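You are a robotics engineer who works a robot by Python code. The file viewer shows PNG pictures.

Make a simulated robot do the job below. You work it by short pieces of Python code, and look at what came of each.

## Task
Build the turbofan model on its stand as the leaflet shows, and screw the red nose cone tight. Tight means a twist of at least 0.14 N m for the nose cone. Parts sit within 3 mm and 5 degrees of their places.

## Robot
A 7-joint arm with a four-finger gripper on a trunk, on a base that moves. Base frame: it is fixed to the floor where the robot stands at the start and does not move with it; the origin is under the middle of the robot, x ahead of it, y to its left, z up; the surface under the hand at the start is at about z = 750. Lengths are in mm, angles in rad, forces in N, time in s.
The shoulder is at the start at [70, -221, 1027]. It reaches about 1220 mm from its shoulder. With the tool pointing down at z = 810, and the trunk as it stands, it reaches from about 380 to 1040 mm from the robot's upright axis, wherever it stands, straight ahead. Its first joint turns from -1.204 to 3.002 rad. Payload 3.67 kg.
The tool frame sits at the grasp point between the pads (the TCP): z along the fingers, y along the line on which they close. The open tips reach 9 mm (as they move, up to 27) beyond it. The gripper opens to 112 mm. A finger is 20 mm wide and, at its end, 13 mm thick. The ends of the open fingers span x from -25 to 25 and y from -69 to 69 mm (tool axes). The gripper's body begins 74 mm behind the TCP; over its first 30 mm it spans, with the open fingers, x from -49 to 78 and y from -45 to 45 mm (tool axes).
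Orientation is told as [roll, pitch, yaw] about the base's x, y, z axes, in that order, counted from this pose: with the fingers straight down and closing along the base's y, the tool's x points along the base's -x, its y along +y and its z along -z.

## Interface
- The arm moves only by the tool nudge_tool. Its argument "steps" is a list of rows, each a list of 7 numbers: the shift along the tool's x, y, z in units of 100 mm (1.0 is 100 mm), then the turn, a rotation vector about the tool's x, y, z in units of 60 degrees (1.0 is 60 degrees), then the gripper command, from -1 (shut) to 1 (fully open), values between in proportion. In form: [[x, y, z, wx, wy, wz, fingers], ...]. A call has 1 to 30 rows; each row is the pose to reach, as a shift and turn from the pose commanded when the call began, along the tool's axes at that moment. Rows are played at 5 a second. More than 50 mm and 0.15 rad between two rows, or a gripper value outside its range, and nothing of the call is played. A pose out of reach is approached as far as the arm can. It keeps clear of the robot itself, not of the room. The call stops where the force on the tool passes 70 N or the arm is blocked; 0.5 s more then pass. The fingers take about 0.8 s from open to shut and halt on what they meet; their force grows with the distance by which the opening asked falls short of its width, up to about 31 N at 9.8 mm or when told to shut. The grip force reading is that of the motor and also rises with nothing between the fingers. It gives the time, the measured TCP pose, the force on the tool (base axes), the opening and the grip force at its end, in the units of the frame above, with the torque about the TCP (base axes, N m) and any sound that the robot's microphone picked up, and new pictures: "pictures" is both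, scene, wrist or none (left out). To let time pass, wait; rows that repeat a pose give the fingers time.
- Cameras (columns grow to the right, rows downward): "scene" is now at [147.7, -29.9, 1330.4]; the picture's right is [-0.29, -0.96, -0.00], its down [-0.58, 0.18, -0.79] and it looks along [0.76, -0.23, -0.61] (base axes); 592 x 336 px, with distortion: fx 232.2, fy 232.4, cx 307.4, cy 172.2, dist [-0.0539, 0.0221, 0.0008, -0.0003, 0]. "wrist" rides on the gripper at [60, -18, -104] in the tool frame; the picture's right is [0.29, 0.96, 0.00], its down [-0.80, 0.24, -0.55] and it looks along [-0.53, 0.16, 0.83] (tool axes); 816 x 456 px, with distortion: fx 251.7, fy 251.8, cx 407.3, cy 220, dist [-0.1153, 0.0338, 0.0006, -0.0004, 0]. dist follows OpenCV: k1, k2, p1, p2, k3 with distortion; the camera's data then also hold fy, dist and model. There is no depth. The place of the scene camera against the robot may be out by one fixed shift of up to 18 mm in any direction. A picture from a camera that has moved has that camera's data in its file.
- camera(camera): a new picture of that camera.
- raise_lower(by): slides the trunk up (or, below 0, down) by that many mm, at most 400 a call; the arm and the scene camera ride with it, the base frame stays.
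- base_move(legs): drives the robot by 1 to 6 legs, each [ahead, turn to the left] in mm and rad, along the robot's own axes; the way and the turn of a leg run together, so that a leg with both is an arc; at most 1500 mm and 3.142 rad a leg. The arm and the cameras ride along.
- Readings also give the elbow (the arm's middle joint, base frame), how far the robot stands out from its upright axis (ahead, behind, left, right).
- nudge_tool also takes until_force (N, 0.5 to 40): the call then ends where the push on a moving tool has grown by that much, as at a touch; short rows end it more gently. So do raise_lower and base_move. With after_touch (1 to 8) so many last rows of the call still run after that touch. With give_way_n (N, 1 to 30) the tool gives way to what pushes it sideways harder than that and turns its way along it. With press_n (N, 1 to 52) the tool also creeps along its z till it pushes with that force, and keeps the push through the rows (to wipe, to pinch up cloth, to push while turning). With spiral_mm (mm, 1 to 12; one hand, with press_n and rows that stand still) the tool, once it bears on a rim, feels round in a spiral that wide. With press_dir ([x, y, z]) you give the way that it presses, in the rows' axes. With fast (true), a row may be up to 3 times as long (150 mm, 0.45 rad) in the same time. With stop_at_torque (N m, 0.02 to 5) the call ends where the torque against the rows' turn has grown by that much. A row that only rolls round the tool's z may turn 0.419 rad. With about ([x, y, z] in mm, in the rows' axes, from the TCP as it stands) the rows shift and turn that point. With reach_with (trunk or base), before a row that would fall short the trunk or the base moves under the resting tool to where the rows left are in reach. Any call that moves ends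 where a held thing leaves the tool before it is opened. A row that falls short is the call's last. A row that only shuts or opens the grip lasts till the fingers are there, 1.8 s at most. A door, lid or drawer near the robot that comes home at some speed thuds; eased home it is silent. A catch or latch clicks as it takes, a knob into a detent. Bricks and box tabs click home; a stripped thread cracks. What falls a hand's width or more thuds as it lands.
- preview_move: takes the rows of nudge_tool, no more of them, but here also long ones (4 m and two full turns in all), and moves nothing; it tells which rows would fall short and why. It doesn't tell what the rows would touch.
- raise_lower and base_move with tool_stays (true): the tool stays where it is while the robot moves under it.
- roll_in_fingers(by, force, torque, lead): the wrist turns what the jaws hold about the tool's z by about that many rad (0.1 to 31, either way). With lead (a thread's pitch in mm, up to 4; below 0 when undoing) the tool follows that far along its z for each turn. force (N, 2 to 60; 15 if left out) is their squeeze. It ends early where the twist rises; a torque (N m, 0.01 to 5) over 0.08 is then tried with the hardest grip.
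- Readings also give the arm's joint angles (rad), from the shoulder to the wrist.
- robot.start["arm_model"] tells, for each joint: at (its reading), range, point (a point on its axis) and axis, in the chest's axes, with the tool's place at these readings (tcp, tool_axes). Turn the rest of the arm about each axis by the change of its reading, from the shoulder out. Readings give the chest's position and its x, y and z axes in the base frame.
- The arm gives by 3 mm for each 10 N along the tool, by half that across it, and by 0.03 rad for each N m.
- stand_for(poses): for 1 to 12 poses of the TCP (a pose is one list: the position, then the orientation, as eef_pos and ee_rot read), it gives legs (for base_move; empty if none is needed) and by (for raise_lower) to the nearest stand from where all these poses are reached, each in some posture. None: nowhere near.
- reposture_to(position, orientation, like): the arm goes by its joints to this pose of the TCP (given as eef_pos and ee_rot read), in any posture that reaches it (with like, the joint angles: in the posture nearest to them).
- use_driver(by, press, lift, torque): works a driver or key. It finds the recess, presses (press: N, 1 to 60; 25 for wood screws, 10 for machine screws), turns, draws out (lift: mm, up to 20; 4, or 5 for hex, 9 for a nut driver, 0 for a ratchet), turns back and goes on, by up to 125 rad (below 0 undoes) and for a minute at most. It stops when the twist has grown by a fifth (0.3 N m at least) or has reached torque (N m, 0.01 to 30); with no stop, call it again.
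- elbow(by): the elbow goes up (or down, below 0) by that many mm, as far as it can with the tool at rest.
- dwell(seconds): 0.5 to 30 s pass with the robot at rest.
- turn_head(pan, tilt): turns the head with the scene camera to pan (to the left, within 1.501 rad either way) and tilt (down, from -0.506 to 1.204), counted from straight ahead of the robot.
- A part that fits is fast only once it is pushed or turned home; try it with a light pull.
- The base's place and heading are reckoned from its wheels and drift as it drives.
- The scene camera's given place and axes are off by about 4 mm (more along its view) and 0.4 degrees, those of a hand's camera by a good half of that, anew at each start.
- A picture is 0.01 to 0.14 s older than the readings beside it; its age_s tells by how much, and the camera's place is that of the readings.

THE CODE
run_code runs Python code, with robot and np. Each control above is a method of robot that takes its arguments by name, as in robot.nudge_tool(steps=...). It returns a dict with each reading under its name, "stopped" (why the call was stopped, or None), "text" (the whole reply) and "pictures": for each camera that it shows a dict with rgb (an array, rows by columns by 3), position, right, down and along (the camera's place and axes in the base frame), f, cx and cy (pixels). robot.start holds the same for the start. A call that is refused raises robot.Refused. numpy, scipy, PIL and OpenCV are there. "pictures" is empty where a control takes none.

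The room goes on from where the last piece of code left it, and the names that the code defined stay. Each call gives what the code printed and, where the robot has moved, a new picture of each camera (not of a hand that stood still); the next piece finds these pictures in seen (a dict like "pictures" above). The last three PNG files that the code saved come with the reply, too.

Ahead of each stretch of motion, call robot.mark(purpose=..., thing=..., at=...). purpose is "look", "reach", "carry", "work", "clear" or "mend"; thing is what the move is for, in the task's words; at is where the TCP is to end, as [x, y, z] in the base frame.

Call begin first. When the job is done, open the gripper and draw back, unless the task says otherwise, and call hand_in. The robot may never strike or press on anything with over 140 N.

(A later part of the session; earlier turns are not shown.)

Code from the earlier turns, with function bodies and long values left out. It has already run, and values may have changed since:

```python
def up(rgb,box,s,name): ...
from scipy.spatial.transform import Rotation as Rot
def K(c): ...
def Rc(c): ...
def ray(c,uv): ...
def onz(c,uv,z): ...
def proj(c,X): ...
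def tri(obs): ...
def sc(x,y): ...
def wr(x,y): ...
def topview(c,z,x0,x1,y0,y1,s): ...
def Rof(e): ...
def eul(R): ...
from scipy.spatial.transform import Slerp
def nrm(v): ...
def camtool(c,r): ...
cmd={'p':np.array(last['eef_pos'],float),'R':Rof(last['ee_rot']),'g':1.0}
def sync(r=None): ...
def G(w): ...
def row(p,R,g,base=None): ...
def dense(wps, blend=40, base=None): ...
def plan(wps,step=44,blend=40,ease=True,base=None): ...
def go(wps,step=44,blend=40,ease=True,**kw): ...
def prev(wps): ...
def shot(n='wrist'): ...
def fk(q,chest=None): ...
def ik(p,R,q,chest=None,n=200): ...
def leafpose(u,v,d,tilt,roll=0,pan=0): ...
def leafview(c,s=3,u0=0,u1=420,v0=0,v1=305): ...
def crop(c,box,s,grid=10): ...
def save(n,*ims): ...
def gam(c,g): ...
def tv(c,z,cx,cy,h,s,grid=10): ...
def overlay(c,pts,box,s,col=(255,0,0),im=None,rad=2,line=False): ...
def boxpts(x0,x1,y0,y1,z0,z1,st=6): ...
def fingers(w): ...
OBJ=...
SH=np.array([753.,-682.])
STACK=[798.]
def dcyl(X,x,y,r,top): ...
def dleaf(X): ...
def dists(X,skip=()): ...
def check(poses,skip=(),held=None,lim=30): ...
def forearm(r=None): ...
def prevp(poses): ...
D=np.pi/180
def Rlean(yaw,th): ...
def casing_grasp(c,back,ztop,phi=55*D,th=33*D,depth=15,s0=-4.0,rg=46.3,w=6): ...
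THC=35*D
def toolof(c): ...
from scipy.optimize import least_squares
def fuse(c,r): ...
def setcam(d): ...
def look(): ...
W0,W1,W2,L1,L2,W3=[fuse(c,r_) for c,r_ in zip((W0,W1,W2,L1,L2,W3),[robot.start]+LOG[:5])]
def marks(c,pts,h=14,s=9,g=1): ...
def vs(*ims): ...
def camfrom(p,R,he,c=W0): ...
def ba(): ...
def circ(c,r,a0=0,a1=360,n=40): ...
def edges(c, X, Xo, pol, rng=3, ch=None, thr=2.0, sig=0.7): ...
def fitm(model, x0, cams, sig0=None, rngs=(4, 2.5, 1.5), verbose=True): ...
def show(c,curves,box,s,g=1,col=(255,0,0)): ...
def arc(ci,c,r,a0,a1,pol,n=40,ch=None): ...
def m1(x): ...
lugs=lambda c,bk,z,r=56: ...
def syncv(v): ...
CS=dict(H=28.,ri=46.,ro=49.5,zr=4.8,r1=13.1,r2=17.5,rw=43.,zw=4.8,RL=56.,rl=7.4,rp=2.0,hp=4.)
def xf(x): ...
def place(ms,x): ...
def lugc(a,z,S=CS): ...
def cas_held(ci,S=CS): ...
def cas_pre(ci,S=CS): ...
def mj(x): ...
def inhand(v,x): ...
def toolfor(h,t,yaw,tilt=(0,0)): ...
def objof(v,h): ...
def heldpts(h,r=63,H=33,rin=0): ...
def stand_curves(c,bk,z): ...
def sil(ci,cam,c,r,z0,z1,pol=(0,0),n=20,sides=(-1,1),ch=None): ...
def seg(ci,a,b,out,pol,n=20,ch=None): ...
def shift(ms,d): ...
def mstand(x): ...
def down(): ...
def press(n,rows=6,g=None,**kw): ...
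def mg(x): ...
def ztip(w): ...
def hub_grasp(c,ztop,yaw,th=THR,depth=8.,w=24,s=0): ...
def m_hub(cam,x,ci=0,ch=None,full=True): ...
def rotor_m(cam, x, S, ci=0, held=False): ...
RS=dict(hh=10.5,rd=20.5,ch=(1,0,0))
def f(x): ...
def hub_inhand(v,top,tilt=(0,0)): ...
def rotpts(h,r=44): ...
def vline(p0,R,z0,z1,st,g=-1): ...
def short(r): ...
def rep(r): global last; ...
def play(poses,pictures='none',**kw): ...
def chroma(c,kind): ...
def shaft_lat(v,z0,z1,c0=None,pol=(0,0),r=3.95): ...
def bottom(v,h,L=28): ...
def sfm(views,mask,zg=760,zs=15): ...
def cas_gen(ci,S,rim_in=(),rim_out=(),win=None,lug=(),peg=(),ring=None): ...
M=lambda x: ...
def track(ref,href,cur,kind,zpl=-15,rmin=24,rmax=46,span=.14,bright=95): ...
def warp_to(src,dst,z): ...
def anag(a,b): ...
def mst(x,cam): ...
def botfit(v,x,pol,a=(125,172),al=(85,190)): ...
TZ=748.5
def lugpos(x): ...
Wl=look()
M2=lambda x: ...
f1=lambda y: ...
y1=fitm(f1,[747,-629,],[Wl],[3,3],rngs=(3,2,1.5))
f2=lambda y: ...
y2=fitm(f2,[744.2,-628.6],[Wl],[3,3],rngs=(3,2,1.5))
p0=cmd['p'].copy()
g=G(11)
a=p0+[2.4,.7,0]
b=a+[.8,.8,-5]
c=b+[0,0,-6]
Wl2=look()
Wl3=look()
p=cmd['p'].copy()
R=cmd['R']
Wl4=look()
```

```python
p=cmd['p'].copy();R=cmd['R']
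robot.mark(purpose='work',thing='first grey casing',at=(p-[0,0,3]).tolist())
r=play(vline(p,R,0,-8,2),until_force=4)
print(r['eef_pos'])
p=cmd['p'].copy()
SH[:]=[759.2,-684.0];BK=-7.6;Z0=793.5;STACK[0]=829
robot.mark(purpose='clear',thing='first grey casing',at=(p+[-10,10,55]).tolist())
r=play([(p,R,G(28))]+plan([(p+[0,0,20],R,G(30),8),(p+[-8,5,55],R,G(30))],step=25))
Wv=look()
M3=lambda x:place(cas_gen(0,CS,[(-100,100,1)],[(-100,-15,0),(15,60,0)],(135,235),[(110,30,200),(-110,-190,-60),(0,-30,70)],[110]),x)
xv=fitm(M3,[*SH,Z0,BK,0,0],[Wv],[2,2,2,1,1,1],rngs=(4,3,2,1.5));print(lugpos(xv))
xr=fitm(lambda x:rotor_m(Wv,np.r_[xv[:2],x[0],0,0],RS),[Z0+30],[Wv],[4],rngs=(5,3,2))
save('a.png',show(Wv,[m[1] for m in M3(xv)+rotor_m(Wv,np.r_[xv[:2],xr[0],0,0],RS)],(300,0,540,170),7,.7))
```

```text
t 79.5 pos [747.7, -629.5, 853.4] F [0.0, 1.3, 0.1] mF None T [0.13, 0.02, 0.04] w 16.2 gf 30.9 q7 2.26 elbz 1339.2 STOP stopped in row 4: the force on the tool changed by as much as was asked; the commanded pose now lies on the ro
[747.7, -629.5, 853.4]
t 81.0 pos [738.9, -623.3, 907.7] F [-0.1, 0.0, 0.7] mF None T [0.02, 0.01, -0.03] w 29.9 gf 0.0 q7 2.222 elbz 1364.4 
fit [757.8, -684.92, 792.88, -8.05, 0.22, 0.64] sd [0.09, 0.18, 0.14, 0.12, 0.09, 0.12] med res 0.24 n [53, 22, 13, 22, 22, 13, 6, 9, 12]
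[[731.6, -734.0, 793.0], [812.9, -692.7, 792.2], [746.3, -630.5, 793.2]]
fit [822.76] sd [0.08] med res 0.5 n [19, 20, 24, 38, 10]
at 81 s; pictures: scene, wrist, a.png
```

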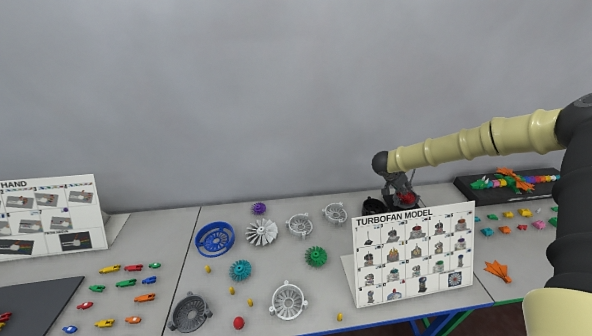

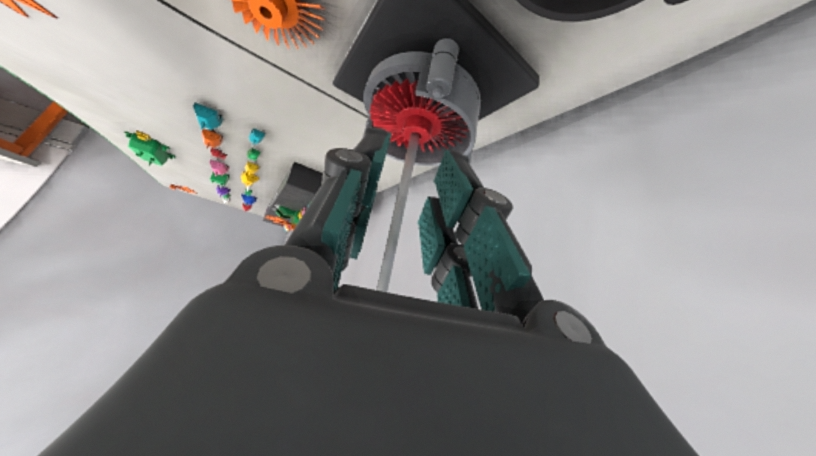

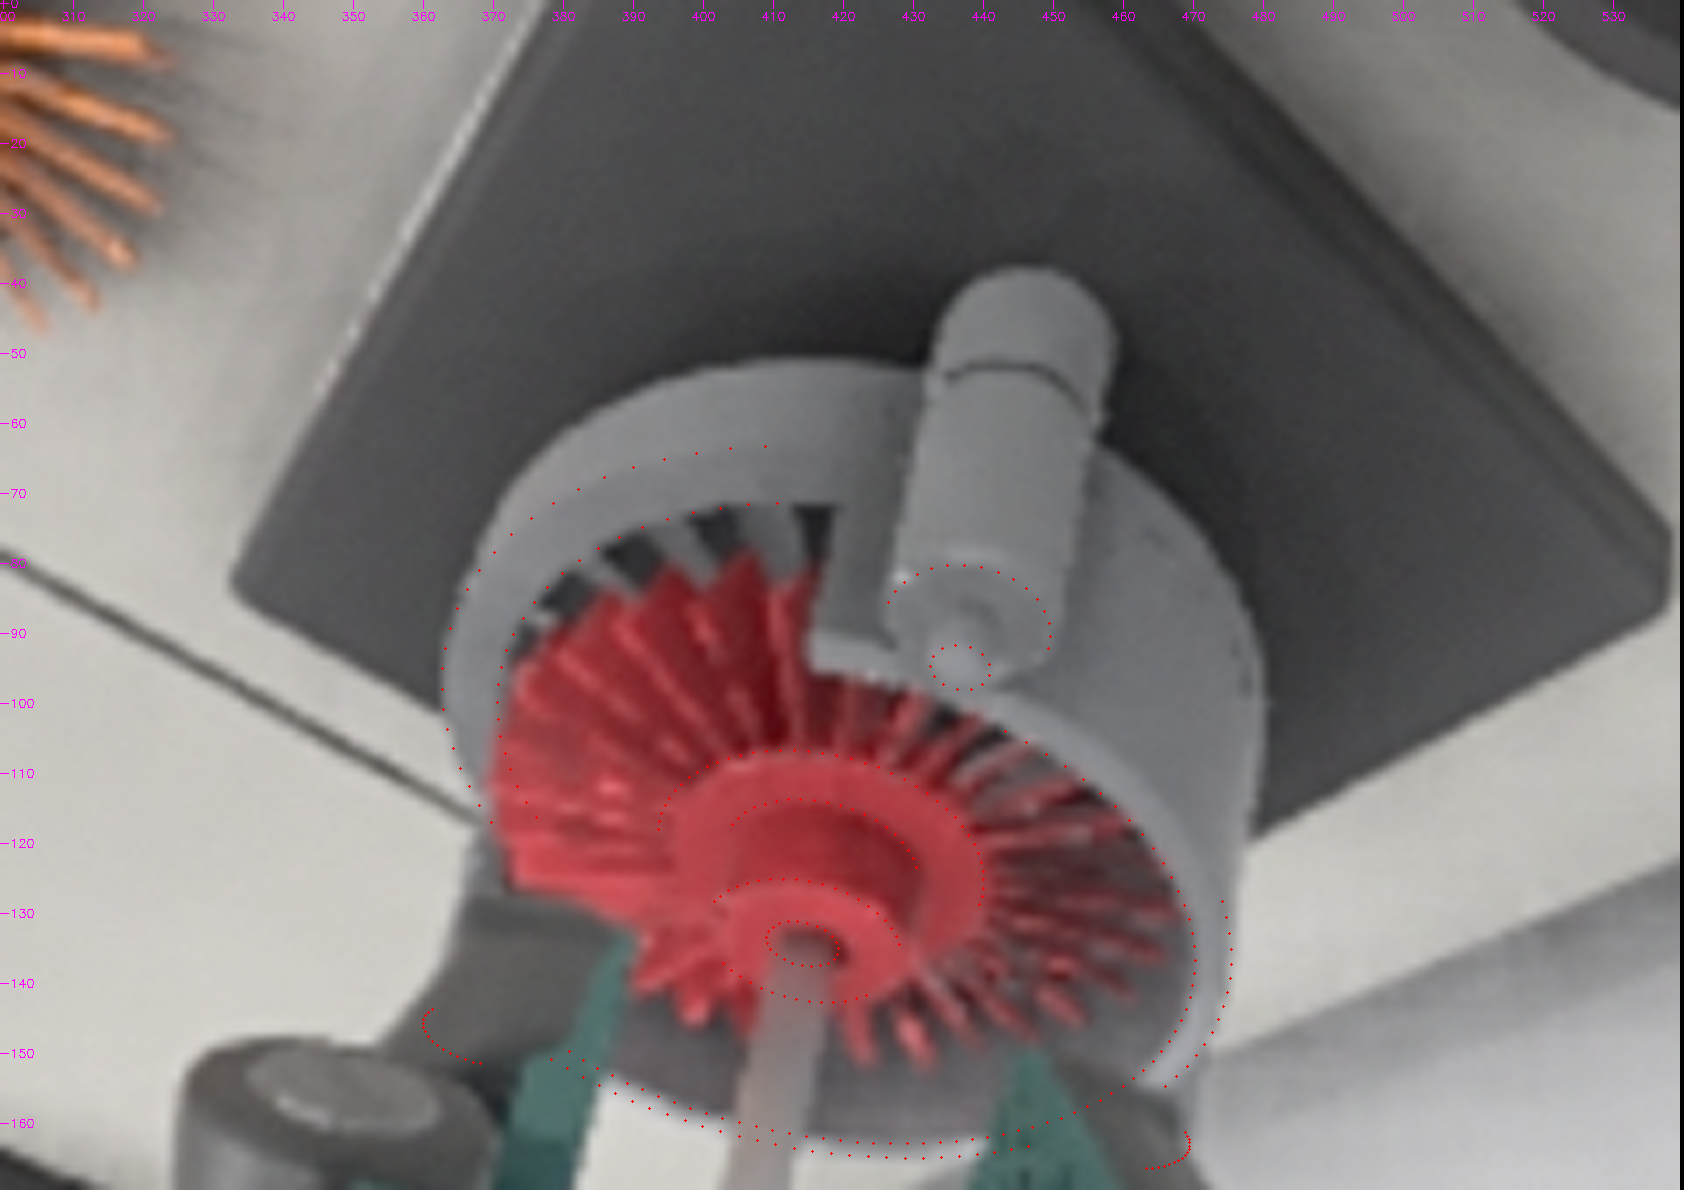

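```python
def cas_from_lugs(c,uv,z):
    Pn=onz(c,uv,z)[:,:2]  # right, back, left
    def res(x): return (np.array([l[:2] for l in lugs(x[:2],x[2],0,CS['RL'])])-Pn).ravel()
    a=Pn[1]-(Pn[0]+Pn[2])/2; s=least_squares(res,[*Pn.mean(0),np.arctan2(a[1],a[0])/D]); print(s.x,abs(s.fun).max().round(1)); return s.x
tp_=lambda x,y:(x,y,778)
def pick(cam,pts): return proj(cam,pts)
save('a.png',tv(gam(W0,.7),779,540,220,75,5,5),tv(gam(W1,.7),779,540,220,75,5,5))
pg,Rg=casing_grasp((541,219),6*D,778.8,th=THC,rg=46.5)
syncv(Wv);p=cmd['p'];pre=pg+[0,0,50]
path=plan([(p+[0,130,50],None,G(30),60),((720,-150,980),Rlean(-.8,38*D),G(30),150),(pre+[10,-20,60],Rg,G(30),60),(pre,Rg,G(30))])
check(path,lim=50);prevp(path+[(pg,Rg,0)])
```

```text
clear: {'shaft': (46, 0.0), 'greyL': (32, 23.0)} wrist-shoulder 582 700 rows 24
every row is in reach
at 81 s; pictures: scene, wrist, a.png
```

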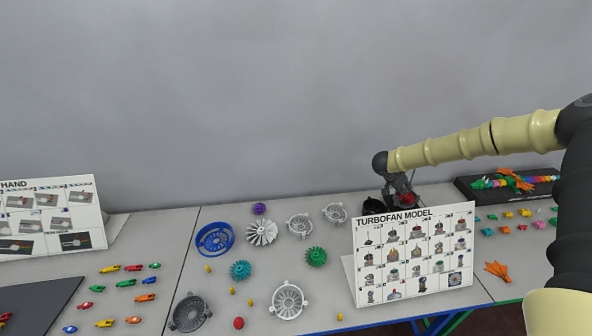

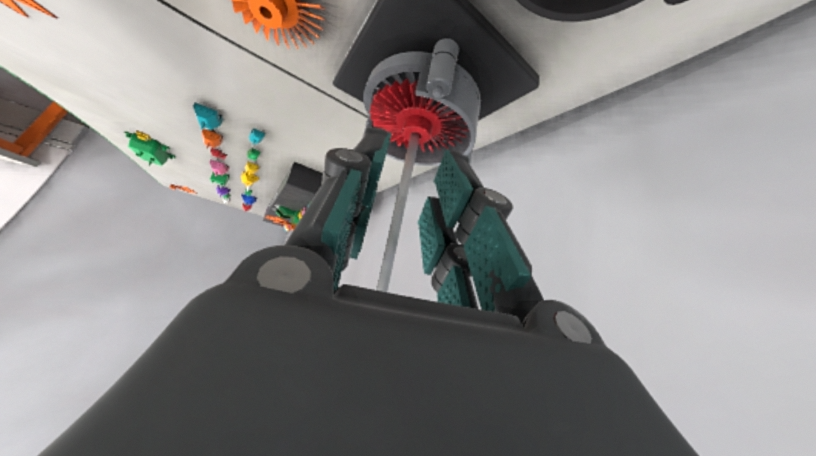

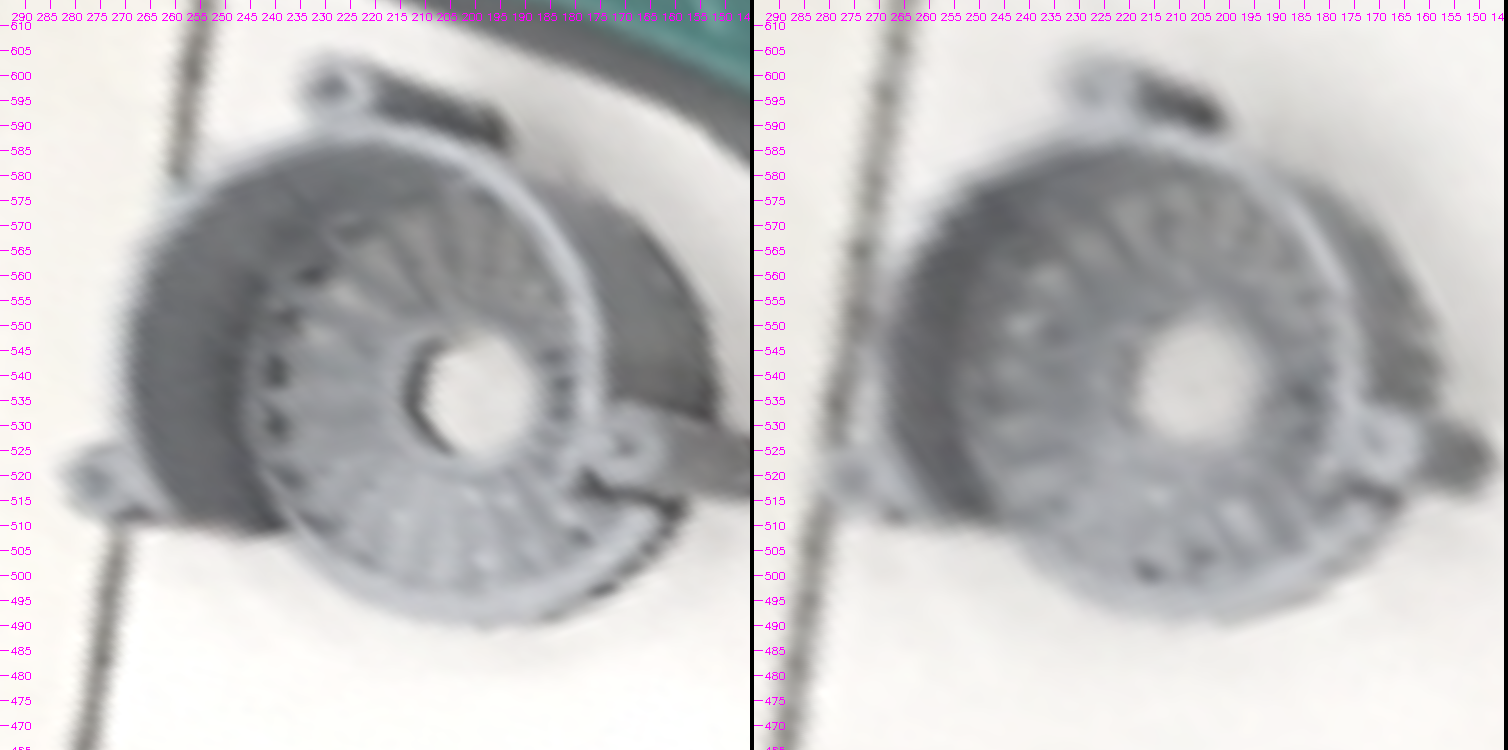

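```python
pg,Rg=casing_grasp((541.5,223),3.8*D,778.8,th=THC,rg=46.5);pre=pg+[0,0,35]
path=plan([(p+[0,130,50],None,G(30),60),((720,-150,980),Rlean(-.8,38*D),G(28),150),(pre+[10,-20,70],Rg,G(24),60),(pre,Rg,G(24))])
robot.mark(purpose='reach',thing='second grey casing',at=pg.tolist())
r=play(path)
Wg=look()
def cas_pre(ci,S=CS,dark=True):
    H=S['H']
    return [arc(ci,(0,0,H),S['ri'],-118,-35,1,30),arc(ci,(0,0,H),S['ri'],25,115,1,30),arc(ci,(0,0,H),S['ro'],-95,-35,0,25),arc(ci,(0,0,H),S['ro'],20,55,0,20),arc(ci,(0,0,S['zr']),S['r2'],0,360,-1,50),arc(ci,(0,0,S['zr']),S['r1'],-140,0,1,20),
       arc(ci,lugc(110,H,S),S['rl'],20,200,0,14),arc(ci,lugc(110,H+S['hp'],S),S['rp'],0,360,0,14),arc(ci,lugc(-110,H,S),S['rl'],-190,-60,0,10),arc(ci,(0,0,S['zw']),S['rw'],135,235,1,30)]
f=lambda x:place(cas_pre(0),[*x,0,0])
xg=fitm(f,[541.5,223,TZ,3.8],[Wg],[4,4,1.5,3],rngs=(7,5,3,2,1.5))
save('a.png',show(Wg,[m[1] for m in f(xg)],(220,0,480,190),6,.8))
```

```text
t 86.8 pos [569.0, 259.5, 836.5] F [-0.9, 0.9, -0.7] mF None T [-0.02, 0.0, -0.01] w 24.5 gf 0.0 q7 2.594 elbz 1277.3 
fit [541.08, 224.9, 748.6, 3.73] sd [0.06, 0.05, 0.06, 0.08] med res 0.24 n [30, 30, 25, 20, 47, 20, 11, 11, 8, 9]
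at 87 s; pictures: scene, wrist, a.png
```

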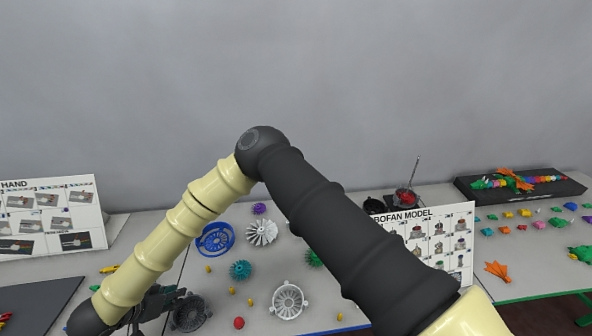

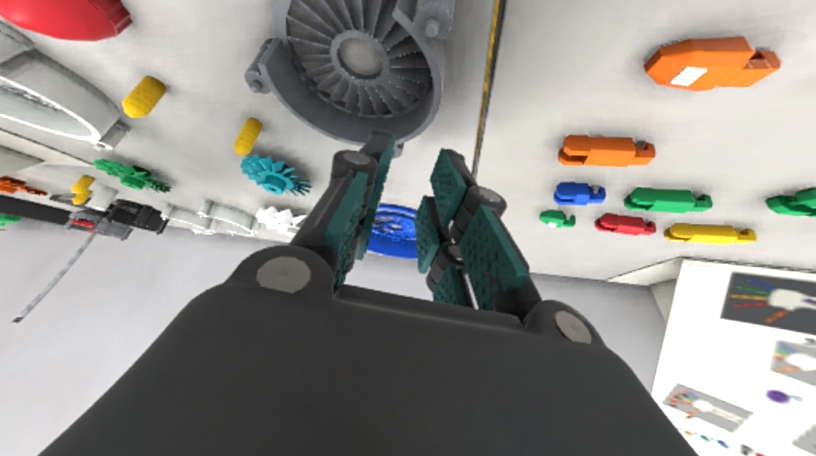

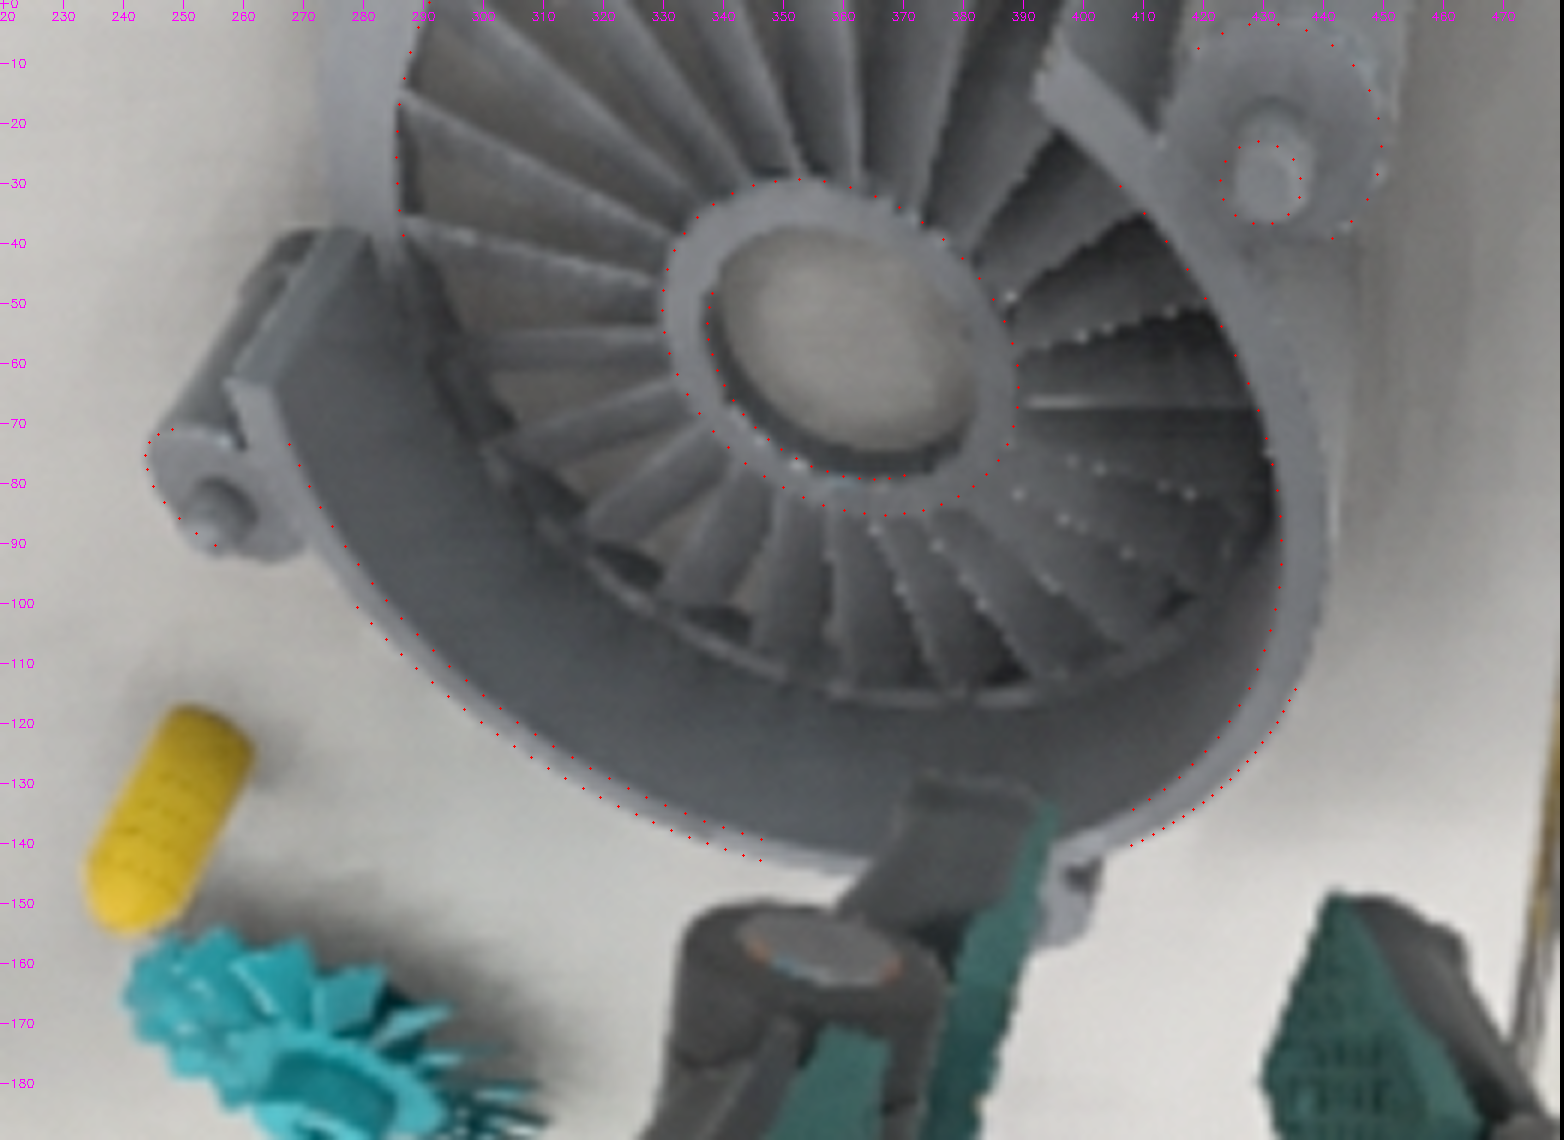

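```python
syncv(Wg)
pg,Rg=casing_grasp(xg[:2],xg[3]*D,xg[2]+CS['H'],th=THC,rg=46.5)
r=play(plan([(pg+[0,0,20],Rg,G(22),5),(pg,Rg,G(20))],step=20)+[(pg,Rg,-1)])
Wg2=look()
xg2=fitm(lambda x:place(cas_held(0),x),[*xg,0,0],[Wg2],[5,5,5,5,3,3],rngs=(7,5,3,2,1.5))
HH=inhand(Wg2,xg2);print(HH[1])
save('a.png',show(Wg2,[m[1] for m in place(cas_held(0),xg2)],(200,0,460,200),5,.8))
del OBJ['greyL']
syncv(Wg2)
pa,Ra=toolfor(HH,[*SH,1062],BK)
path=plan([(cmd['p']+[0,0,80],None,-1,40),((760,-250,1110),Ra,-1,200),(pa+[0,50,15],Ra,-1,30),(pa,Ra,-1)])
check(path[2:],held=heldpts(HH),lim=60);prevp(path)
```

```text
t 88.1 pos [566.9, 263.5, 798.6] F [0.6, -0.4, 1.8] mF None T [-0.06, -0.12, 0.03] w 6.1 gf 30.4 q7 2.583 elbz 1229.0 
fit [540.94, 223.21, 751.18, 5.09, -2.09, 2.14] sd [0.07, 0.13, 0.1, 0.11, 0.06, 0.09] med res 0.27 n [38, 14, 23, 43, 25, 30, 25, 24, 14, 10]
[ 28.1 -48.4  38.6]
clear: {'shaft': (38, 20.7)} wrist-shoulder 567 712 rows 24
every row is in reach
at 88 s; pictures: scene, wrist, a.png
```

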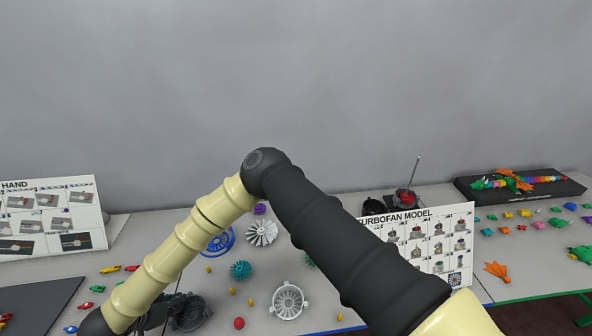

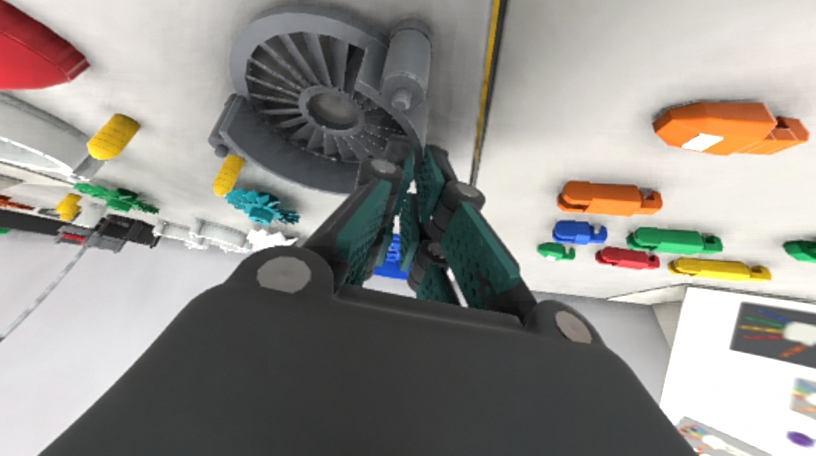

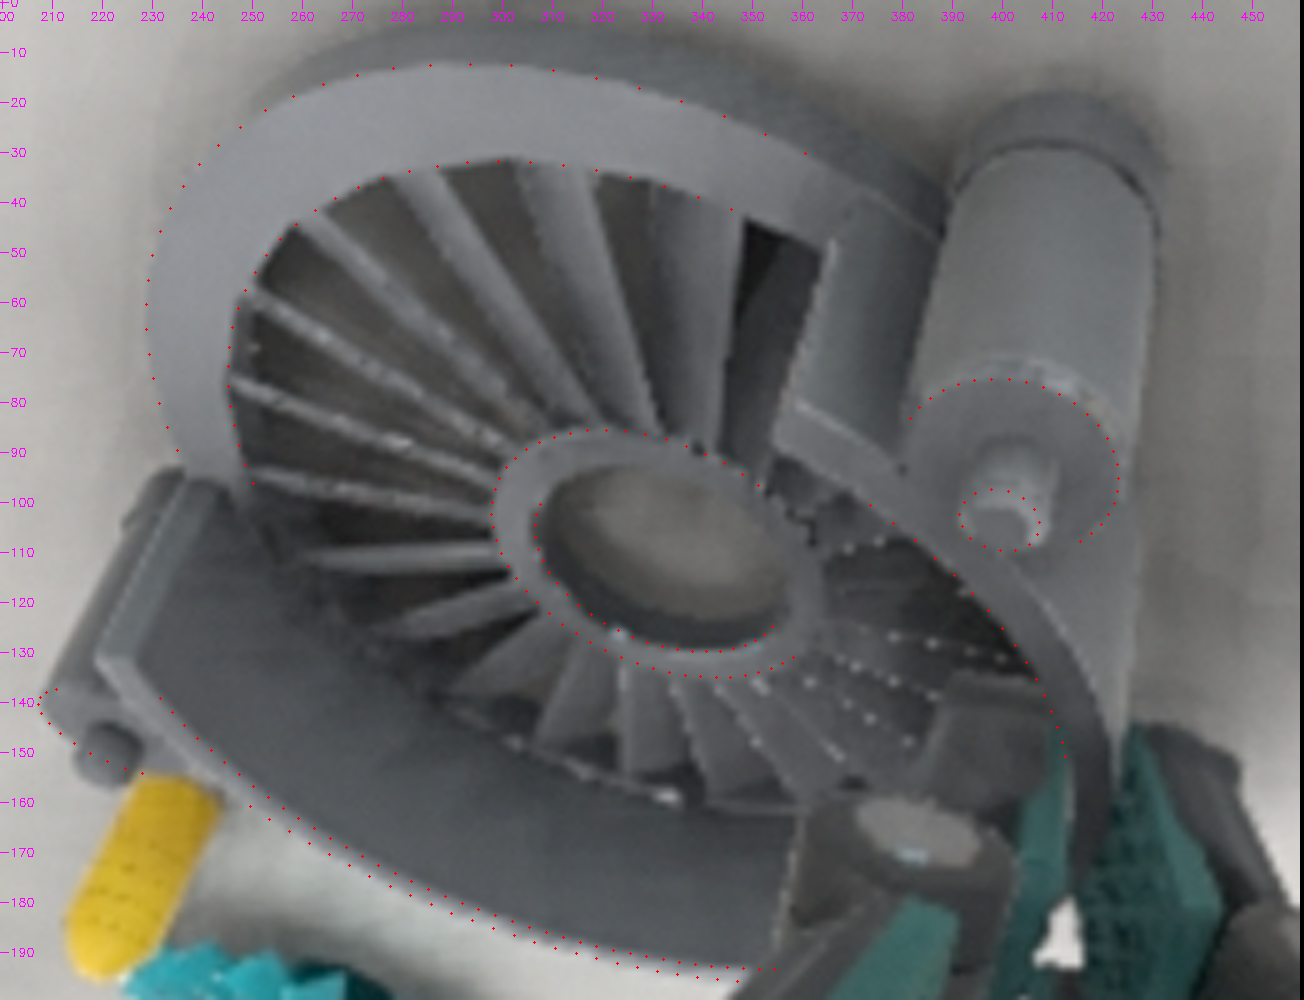

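```python
check([(toolfor(HH,[*SH,824],BK)[0],Ra,G(6))],lim=30)
robot.mark(purpose='carry',thing='second grey casing',at=toolfor(HH,[*SH,823.8],BK)[0].tolist())
r=play(path)
Wg3=look()
xg3=fitm(lambda x:place(cas_held(0),x),objof(Wg3,HH),[Wg3],[3,3,3,3,3,3],rngs=(4,2.5,1.5));print(objof(Wg3,HH))
HH=inhand(Wg3,xg3)
pb,Rb=toolfor(HH,[*SH,Z0+30.3+24],BK)
check([(pb,Rb,G(6))],lim=30)
```

```text
clear: {'shaft': (9, 0.0), 'stack': (9, 0.0)} wrist-shoulder 737 737 rows 1
t 94.4 pos [791.5, -647.2, 1112.7] F [-0.4, 0.5, -1.3] mF None T [0.02, -0.01, -0.03] w 6.1 gf 29.9 q7 1.302 elbz 1337.6 
fit [758.24, -680.89, 1062.69, -8.29, -0.21, 0.16] sd [0.04, 0.14, 0.11, 0.12, 0.08, 0.08] med res 0.26 n [35, 15, 24, 30, 21, 16, 26, 19, 16, 10]
[ 758.3 -680.6 1063.1   -7.6    0.1    0.2]
clear: {'shaft': (9, 0.0)} wrist-shoulder 729 729 rows 1
at 94 s; pictures: scene, wrist
```

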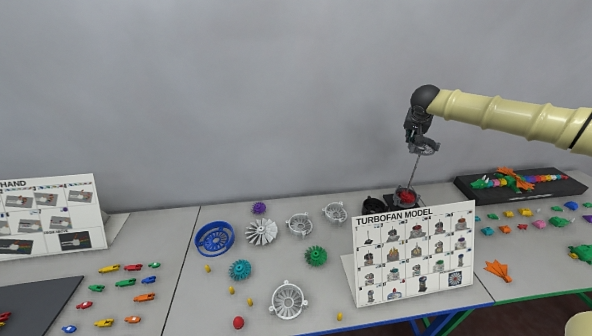

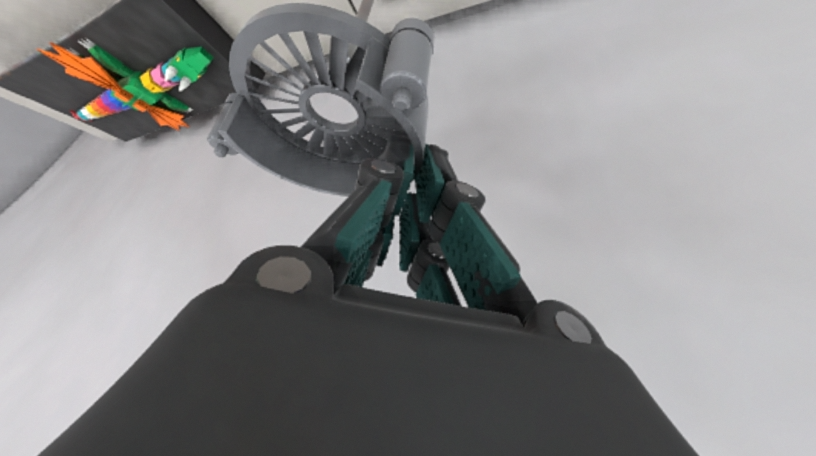

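```python
def foreclear(p,R,q=None):
    q=np.array(last['joint angles']) if q is None else q; p0,R0_=fk(q)[:2]; sl=Slerp([0,1],Rot.from_matrix([R0_,R]))
    for u in np.linspace(0,1,8)[1:]: q,e,pts=ik(p0+(p-p0)*u,sl(u).as_matrix(),q)
    c=dleaf(np.linspace(pts[3],pts[5],30)).min()-48; print('forearm-leaflet predicted',round(c),'elbow',pts[3]); return c
Z1=Z0+30.2
pb,Rb=toolfor(HH,[*SH,Z1+15],BK)
assert foreclear(pb,Rb)>35
syncv(Wg3)
r=play(plan([(pb+[0,0,1052-Z1-15],Rb,-1,5),(pb,Rb,-1)],step=28))
Wg4=look();print(forearm())
xg4=fitm(lambda x:place(cas_held(0),x),objof(Wg4,HH),[Wg4],[1,1,1,1,1,1],rngs=(2.5,1.5));print(objof(Wg4,HH))
low=cas_gen(0,CS,[(-118,118,1)],[(-118,118,0)],(120,240),[(110,0,360),(-110,0,360)],[110,-110])
save('a.png',show(Wg4,[m[1] for m in place(low,[*SH,Z0,BK,0,0])],(200,0,480,200),6,.7))
```

```text
forearm-leaflet predicted 74 elbow [ 281.4 -696.6 1289.6]
t 96.7 pos [791.8, -653.0, 890.2] F [0.2, 0.5, 0.1] mF None T [-0.01, -0.03, 0.01] w 6.1 gf 30.4 q7 1.562 elbz 1287.3 
(76, 83)
fit [758.92, -685.83, 839.27, -7.61, -0.03, 0.24] sd [0.04, 0.13, 0.1, 0.11, 0.07, 0.08] med res 0.25 n [34, 15, 15, 37, 23, 27, 24, 22, 16, 10]
[ 759.  -686.   839.1   -7.8   -0.1    0.2]
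at 97 s; pictures: scene, wrist, a.png
```

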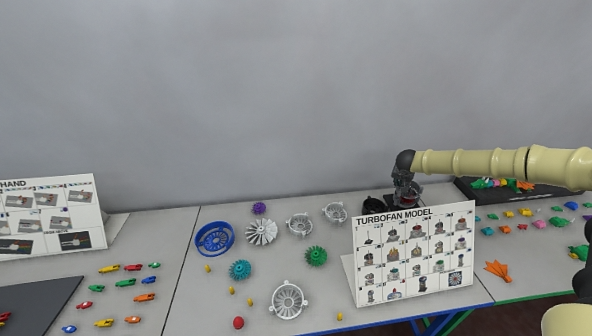

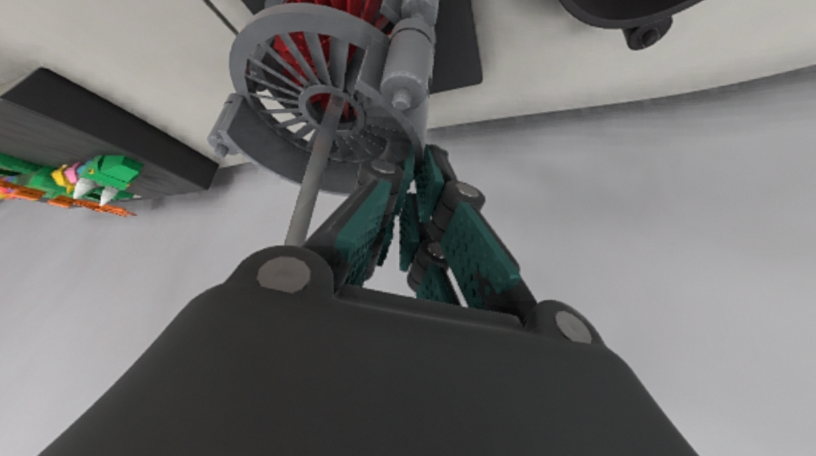

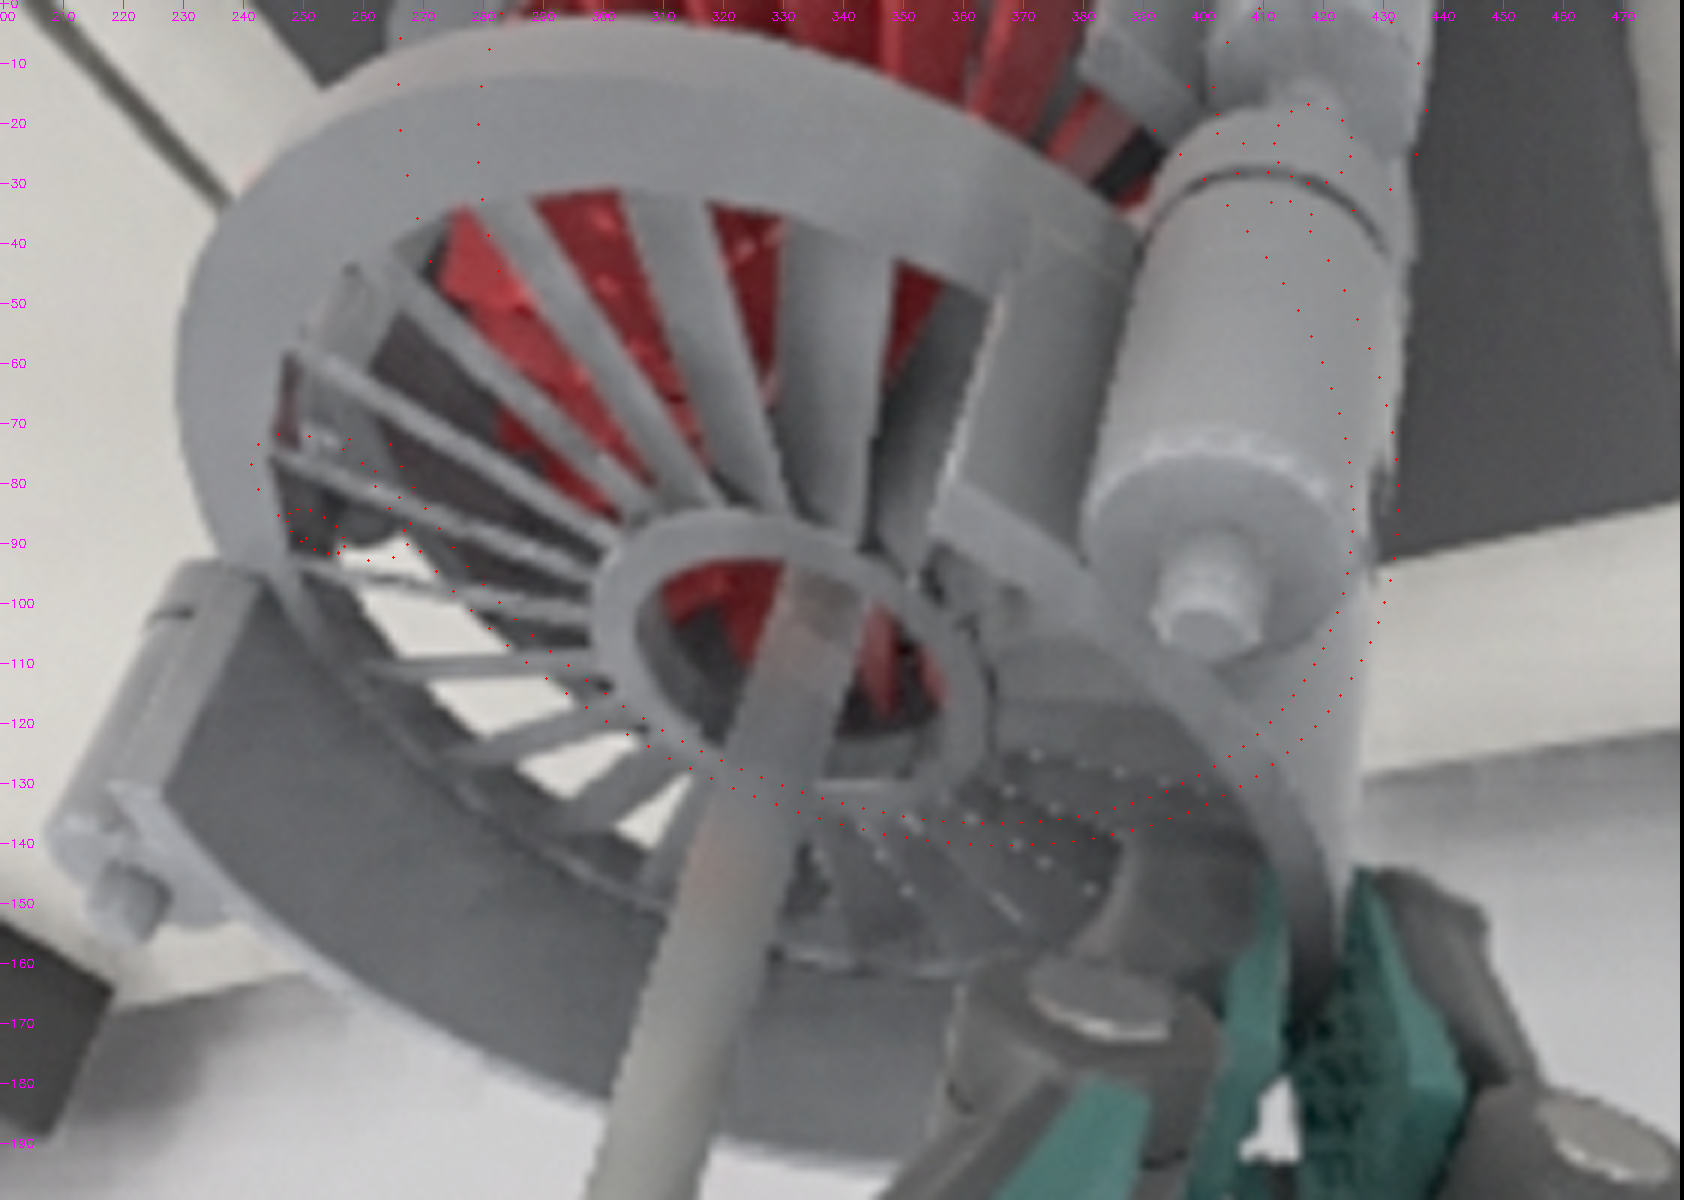

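```python
def low_m(v,x,S=CS,shaftz=(48,78),far=(-95,-66),ci=0,pol=1):
    H=S['H']
    o=[arc(ci,(0,0,H),S['ro'],*far,1,24),arc(ci,lugc(110,H,S),8.0,45,110,0,12),arc(ci,lugc(110,H,S),S['rl'],170,250,0,12),arc(ci,(0,0,H),S['ri'],112,120,1,5),arc(ci,lugc(-110,H,S),7.9,-60,-25,1,6)]
    zs=v['position'][2]
    return place(o,[*x[:4],0,0])+sil(ci,v,x[:2],3.95,zs-34,zs-4,(1,1))
def fit_low(v,x0,S=CS,sz=1.,**kw):
    f=lambda x:low_m(v,x,S,**kw)
    x=fitm(f,x0,[v],[3,3,sz,1.],rngs=(4,3,2,1.5)); return x,f(x)
xl,ml=fit_low(Wg4,[*SH,Z0,BK])
for sz,z in((.01,Z0-1.5),(.01,Z0+1.5)): fit_low(Wg4,[*SH,z,BK],sz=sz)
print('held',xg4)
save('a.png',show(Wg4,[m[1] for m in ml],(220,0,460,250),6,.7))
```

```text
fit [758.58, -684.34, 793.36, -7.43] sd [0.09, 0.13, 0.18, 0.13] med res 0.25 n [20, 11, 6, 5, 3, 10, 7]
fit [759.1, -685.2, 792.0, -8.21] sd [0.07, 0.09, 0.01, 0.12] med res 0.26 n [17, 11, 5, 4, 4, 10, 7]
fit [757.6, -682.78, 795.0, -6.57] sd [0.09, 0.12, 0.01, 0.12] med res 0.27 n [18, 8, 5, 2, 2, 10, 7]
held [ 758.9 -685.8  839.3   -7.6   -0.     0.2]
at 97 s; pictures: a.png
```

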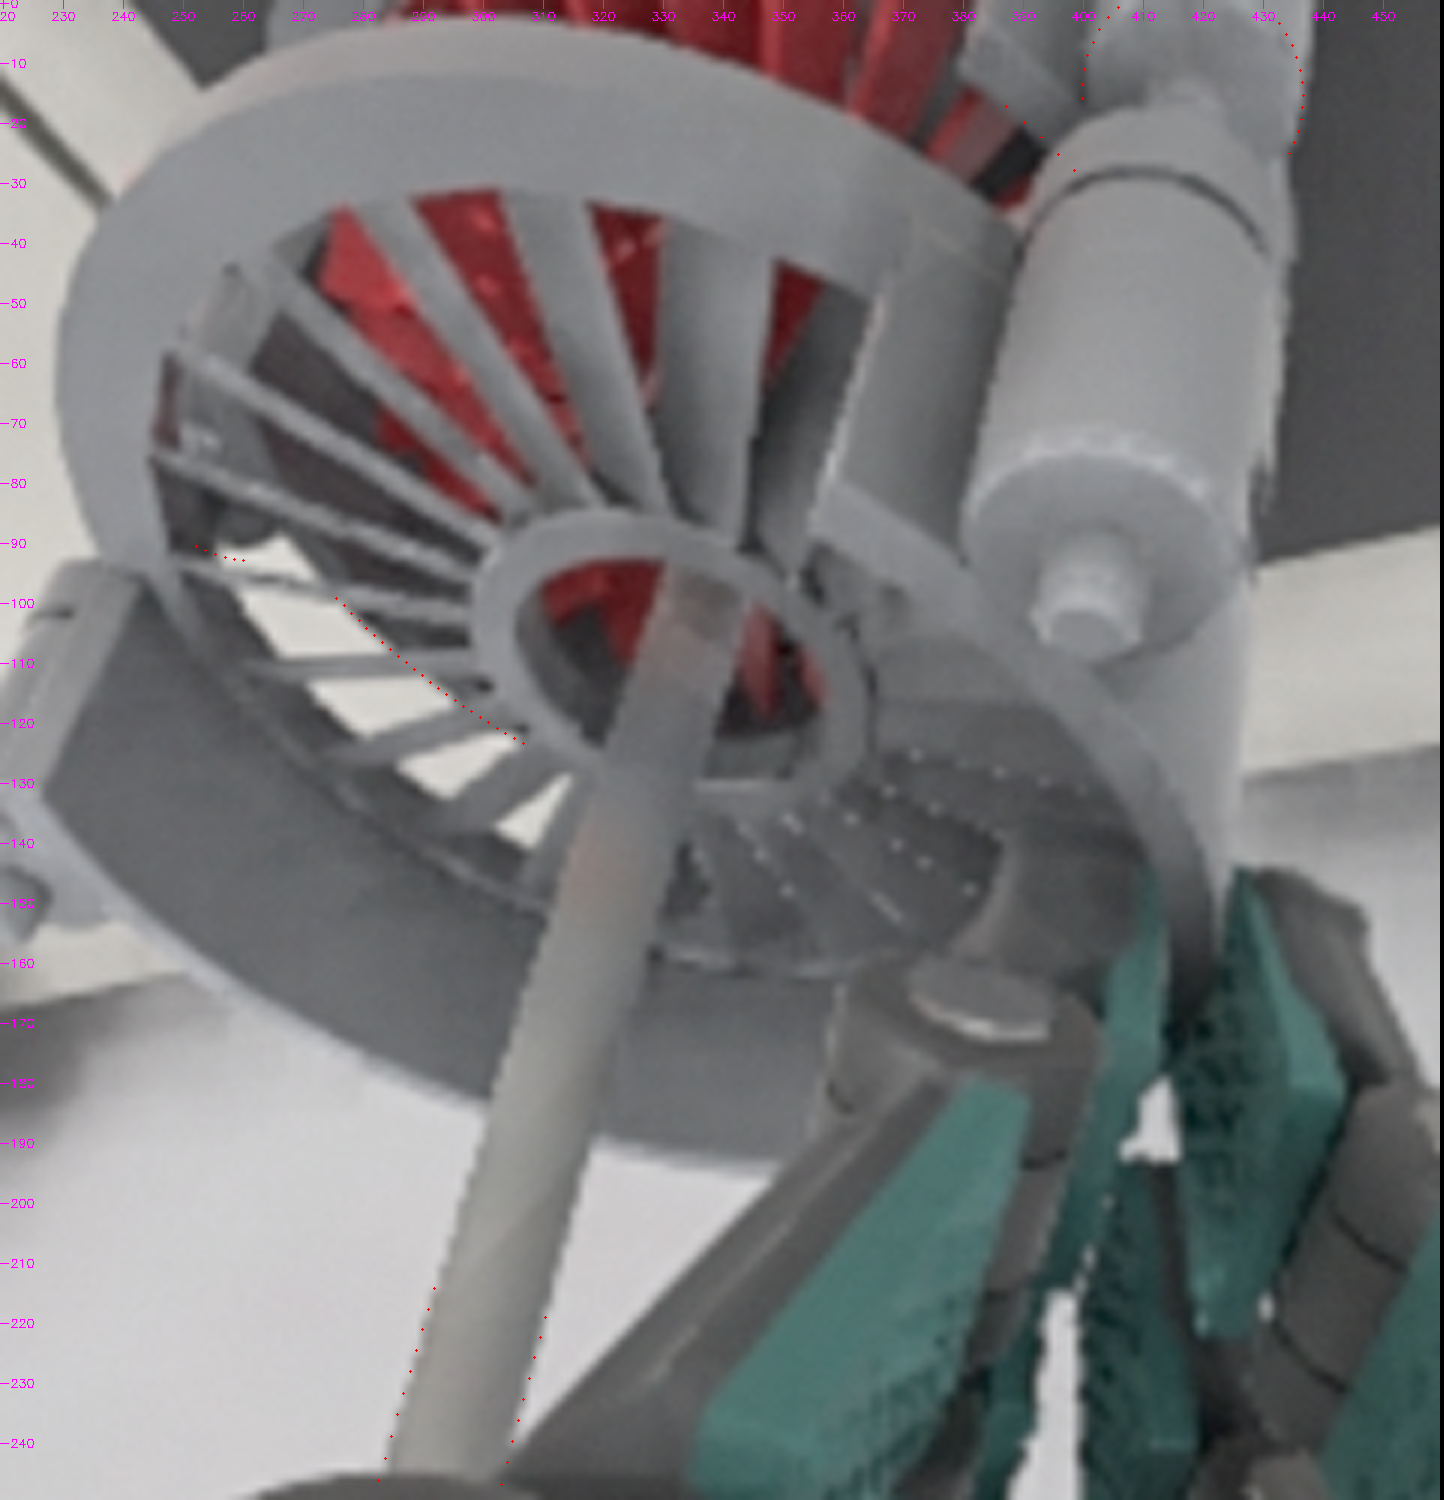

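```python
def seat(v,xh,xl,zseat,force=3.5,g=-1,over=4):
    global HH
    HH=inhand(v,xh); syncv(v)
    p1,R1=toolfor(HH,[xl[0],xl[1],zseat],xl[3])
    r=play([(p1+[0,0,10],R1,g),(p1+[0,0,7],R1,g)]+vline(p1+[0,0,7],R1,7,-over-3,2,g),until_force=force)
    w=look(); return w
Wg5=seat(Wg4,xg4,xl,xl[2]+30.2)
xg5=fitm(lambda x:place(cas_held(0),x),objof(Wg5,HH),[Wg5],[1,1,1,1,2,2],rngs=(4,2.5,1.5));print(lugpos(xg5))
save('a.png',crop(gam(Wg5,.7),(200,0,480,200),6))
```

```text
t 98.6 pos [793.9, -650.7, 878.5] F [-0.3, -0.7, -0.6] mF None T [0.02, 0.01, 0.01] w 6.1 gf 29.9 q7 1.587 elbz 1286.7 STOP stopped in row 7: the force on the tool changed by as much as was asked; the commanded pose now lies on the ro
fit [761.96, -685.08, 827.91, -6.81, -0.72, 0.09] sd [0.05, 0.14, 0.11, 0.13, 0.07, 0.09] med res 0.25 n [33, 15, 12, 37, 20, 29, 22, 21, 15, 8]
[[736.9, -734.7, 828.6], [817.2, -691.7, 827.9], [749.3, -630.9, 827.2]]
at 99 s; pictures: scene, wrist, a.png
```

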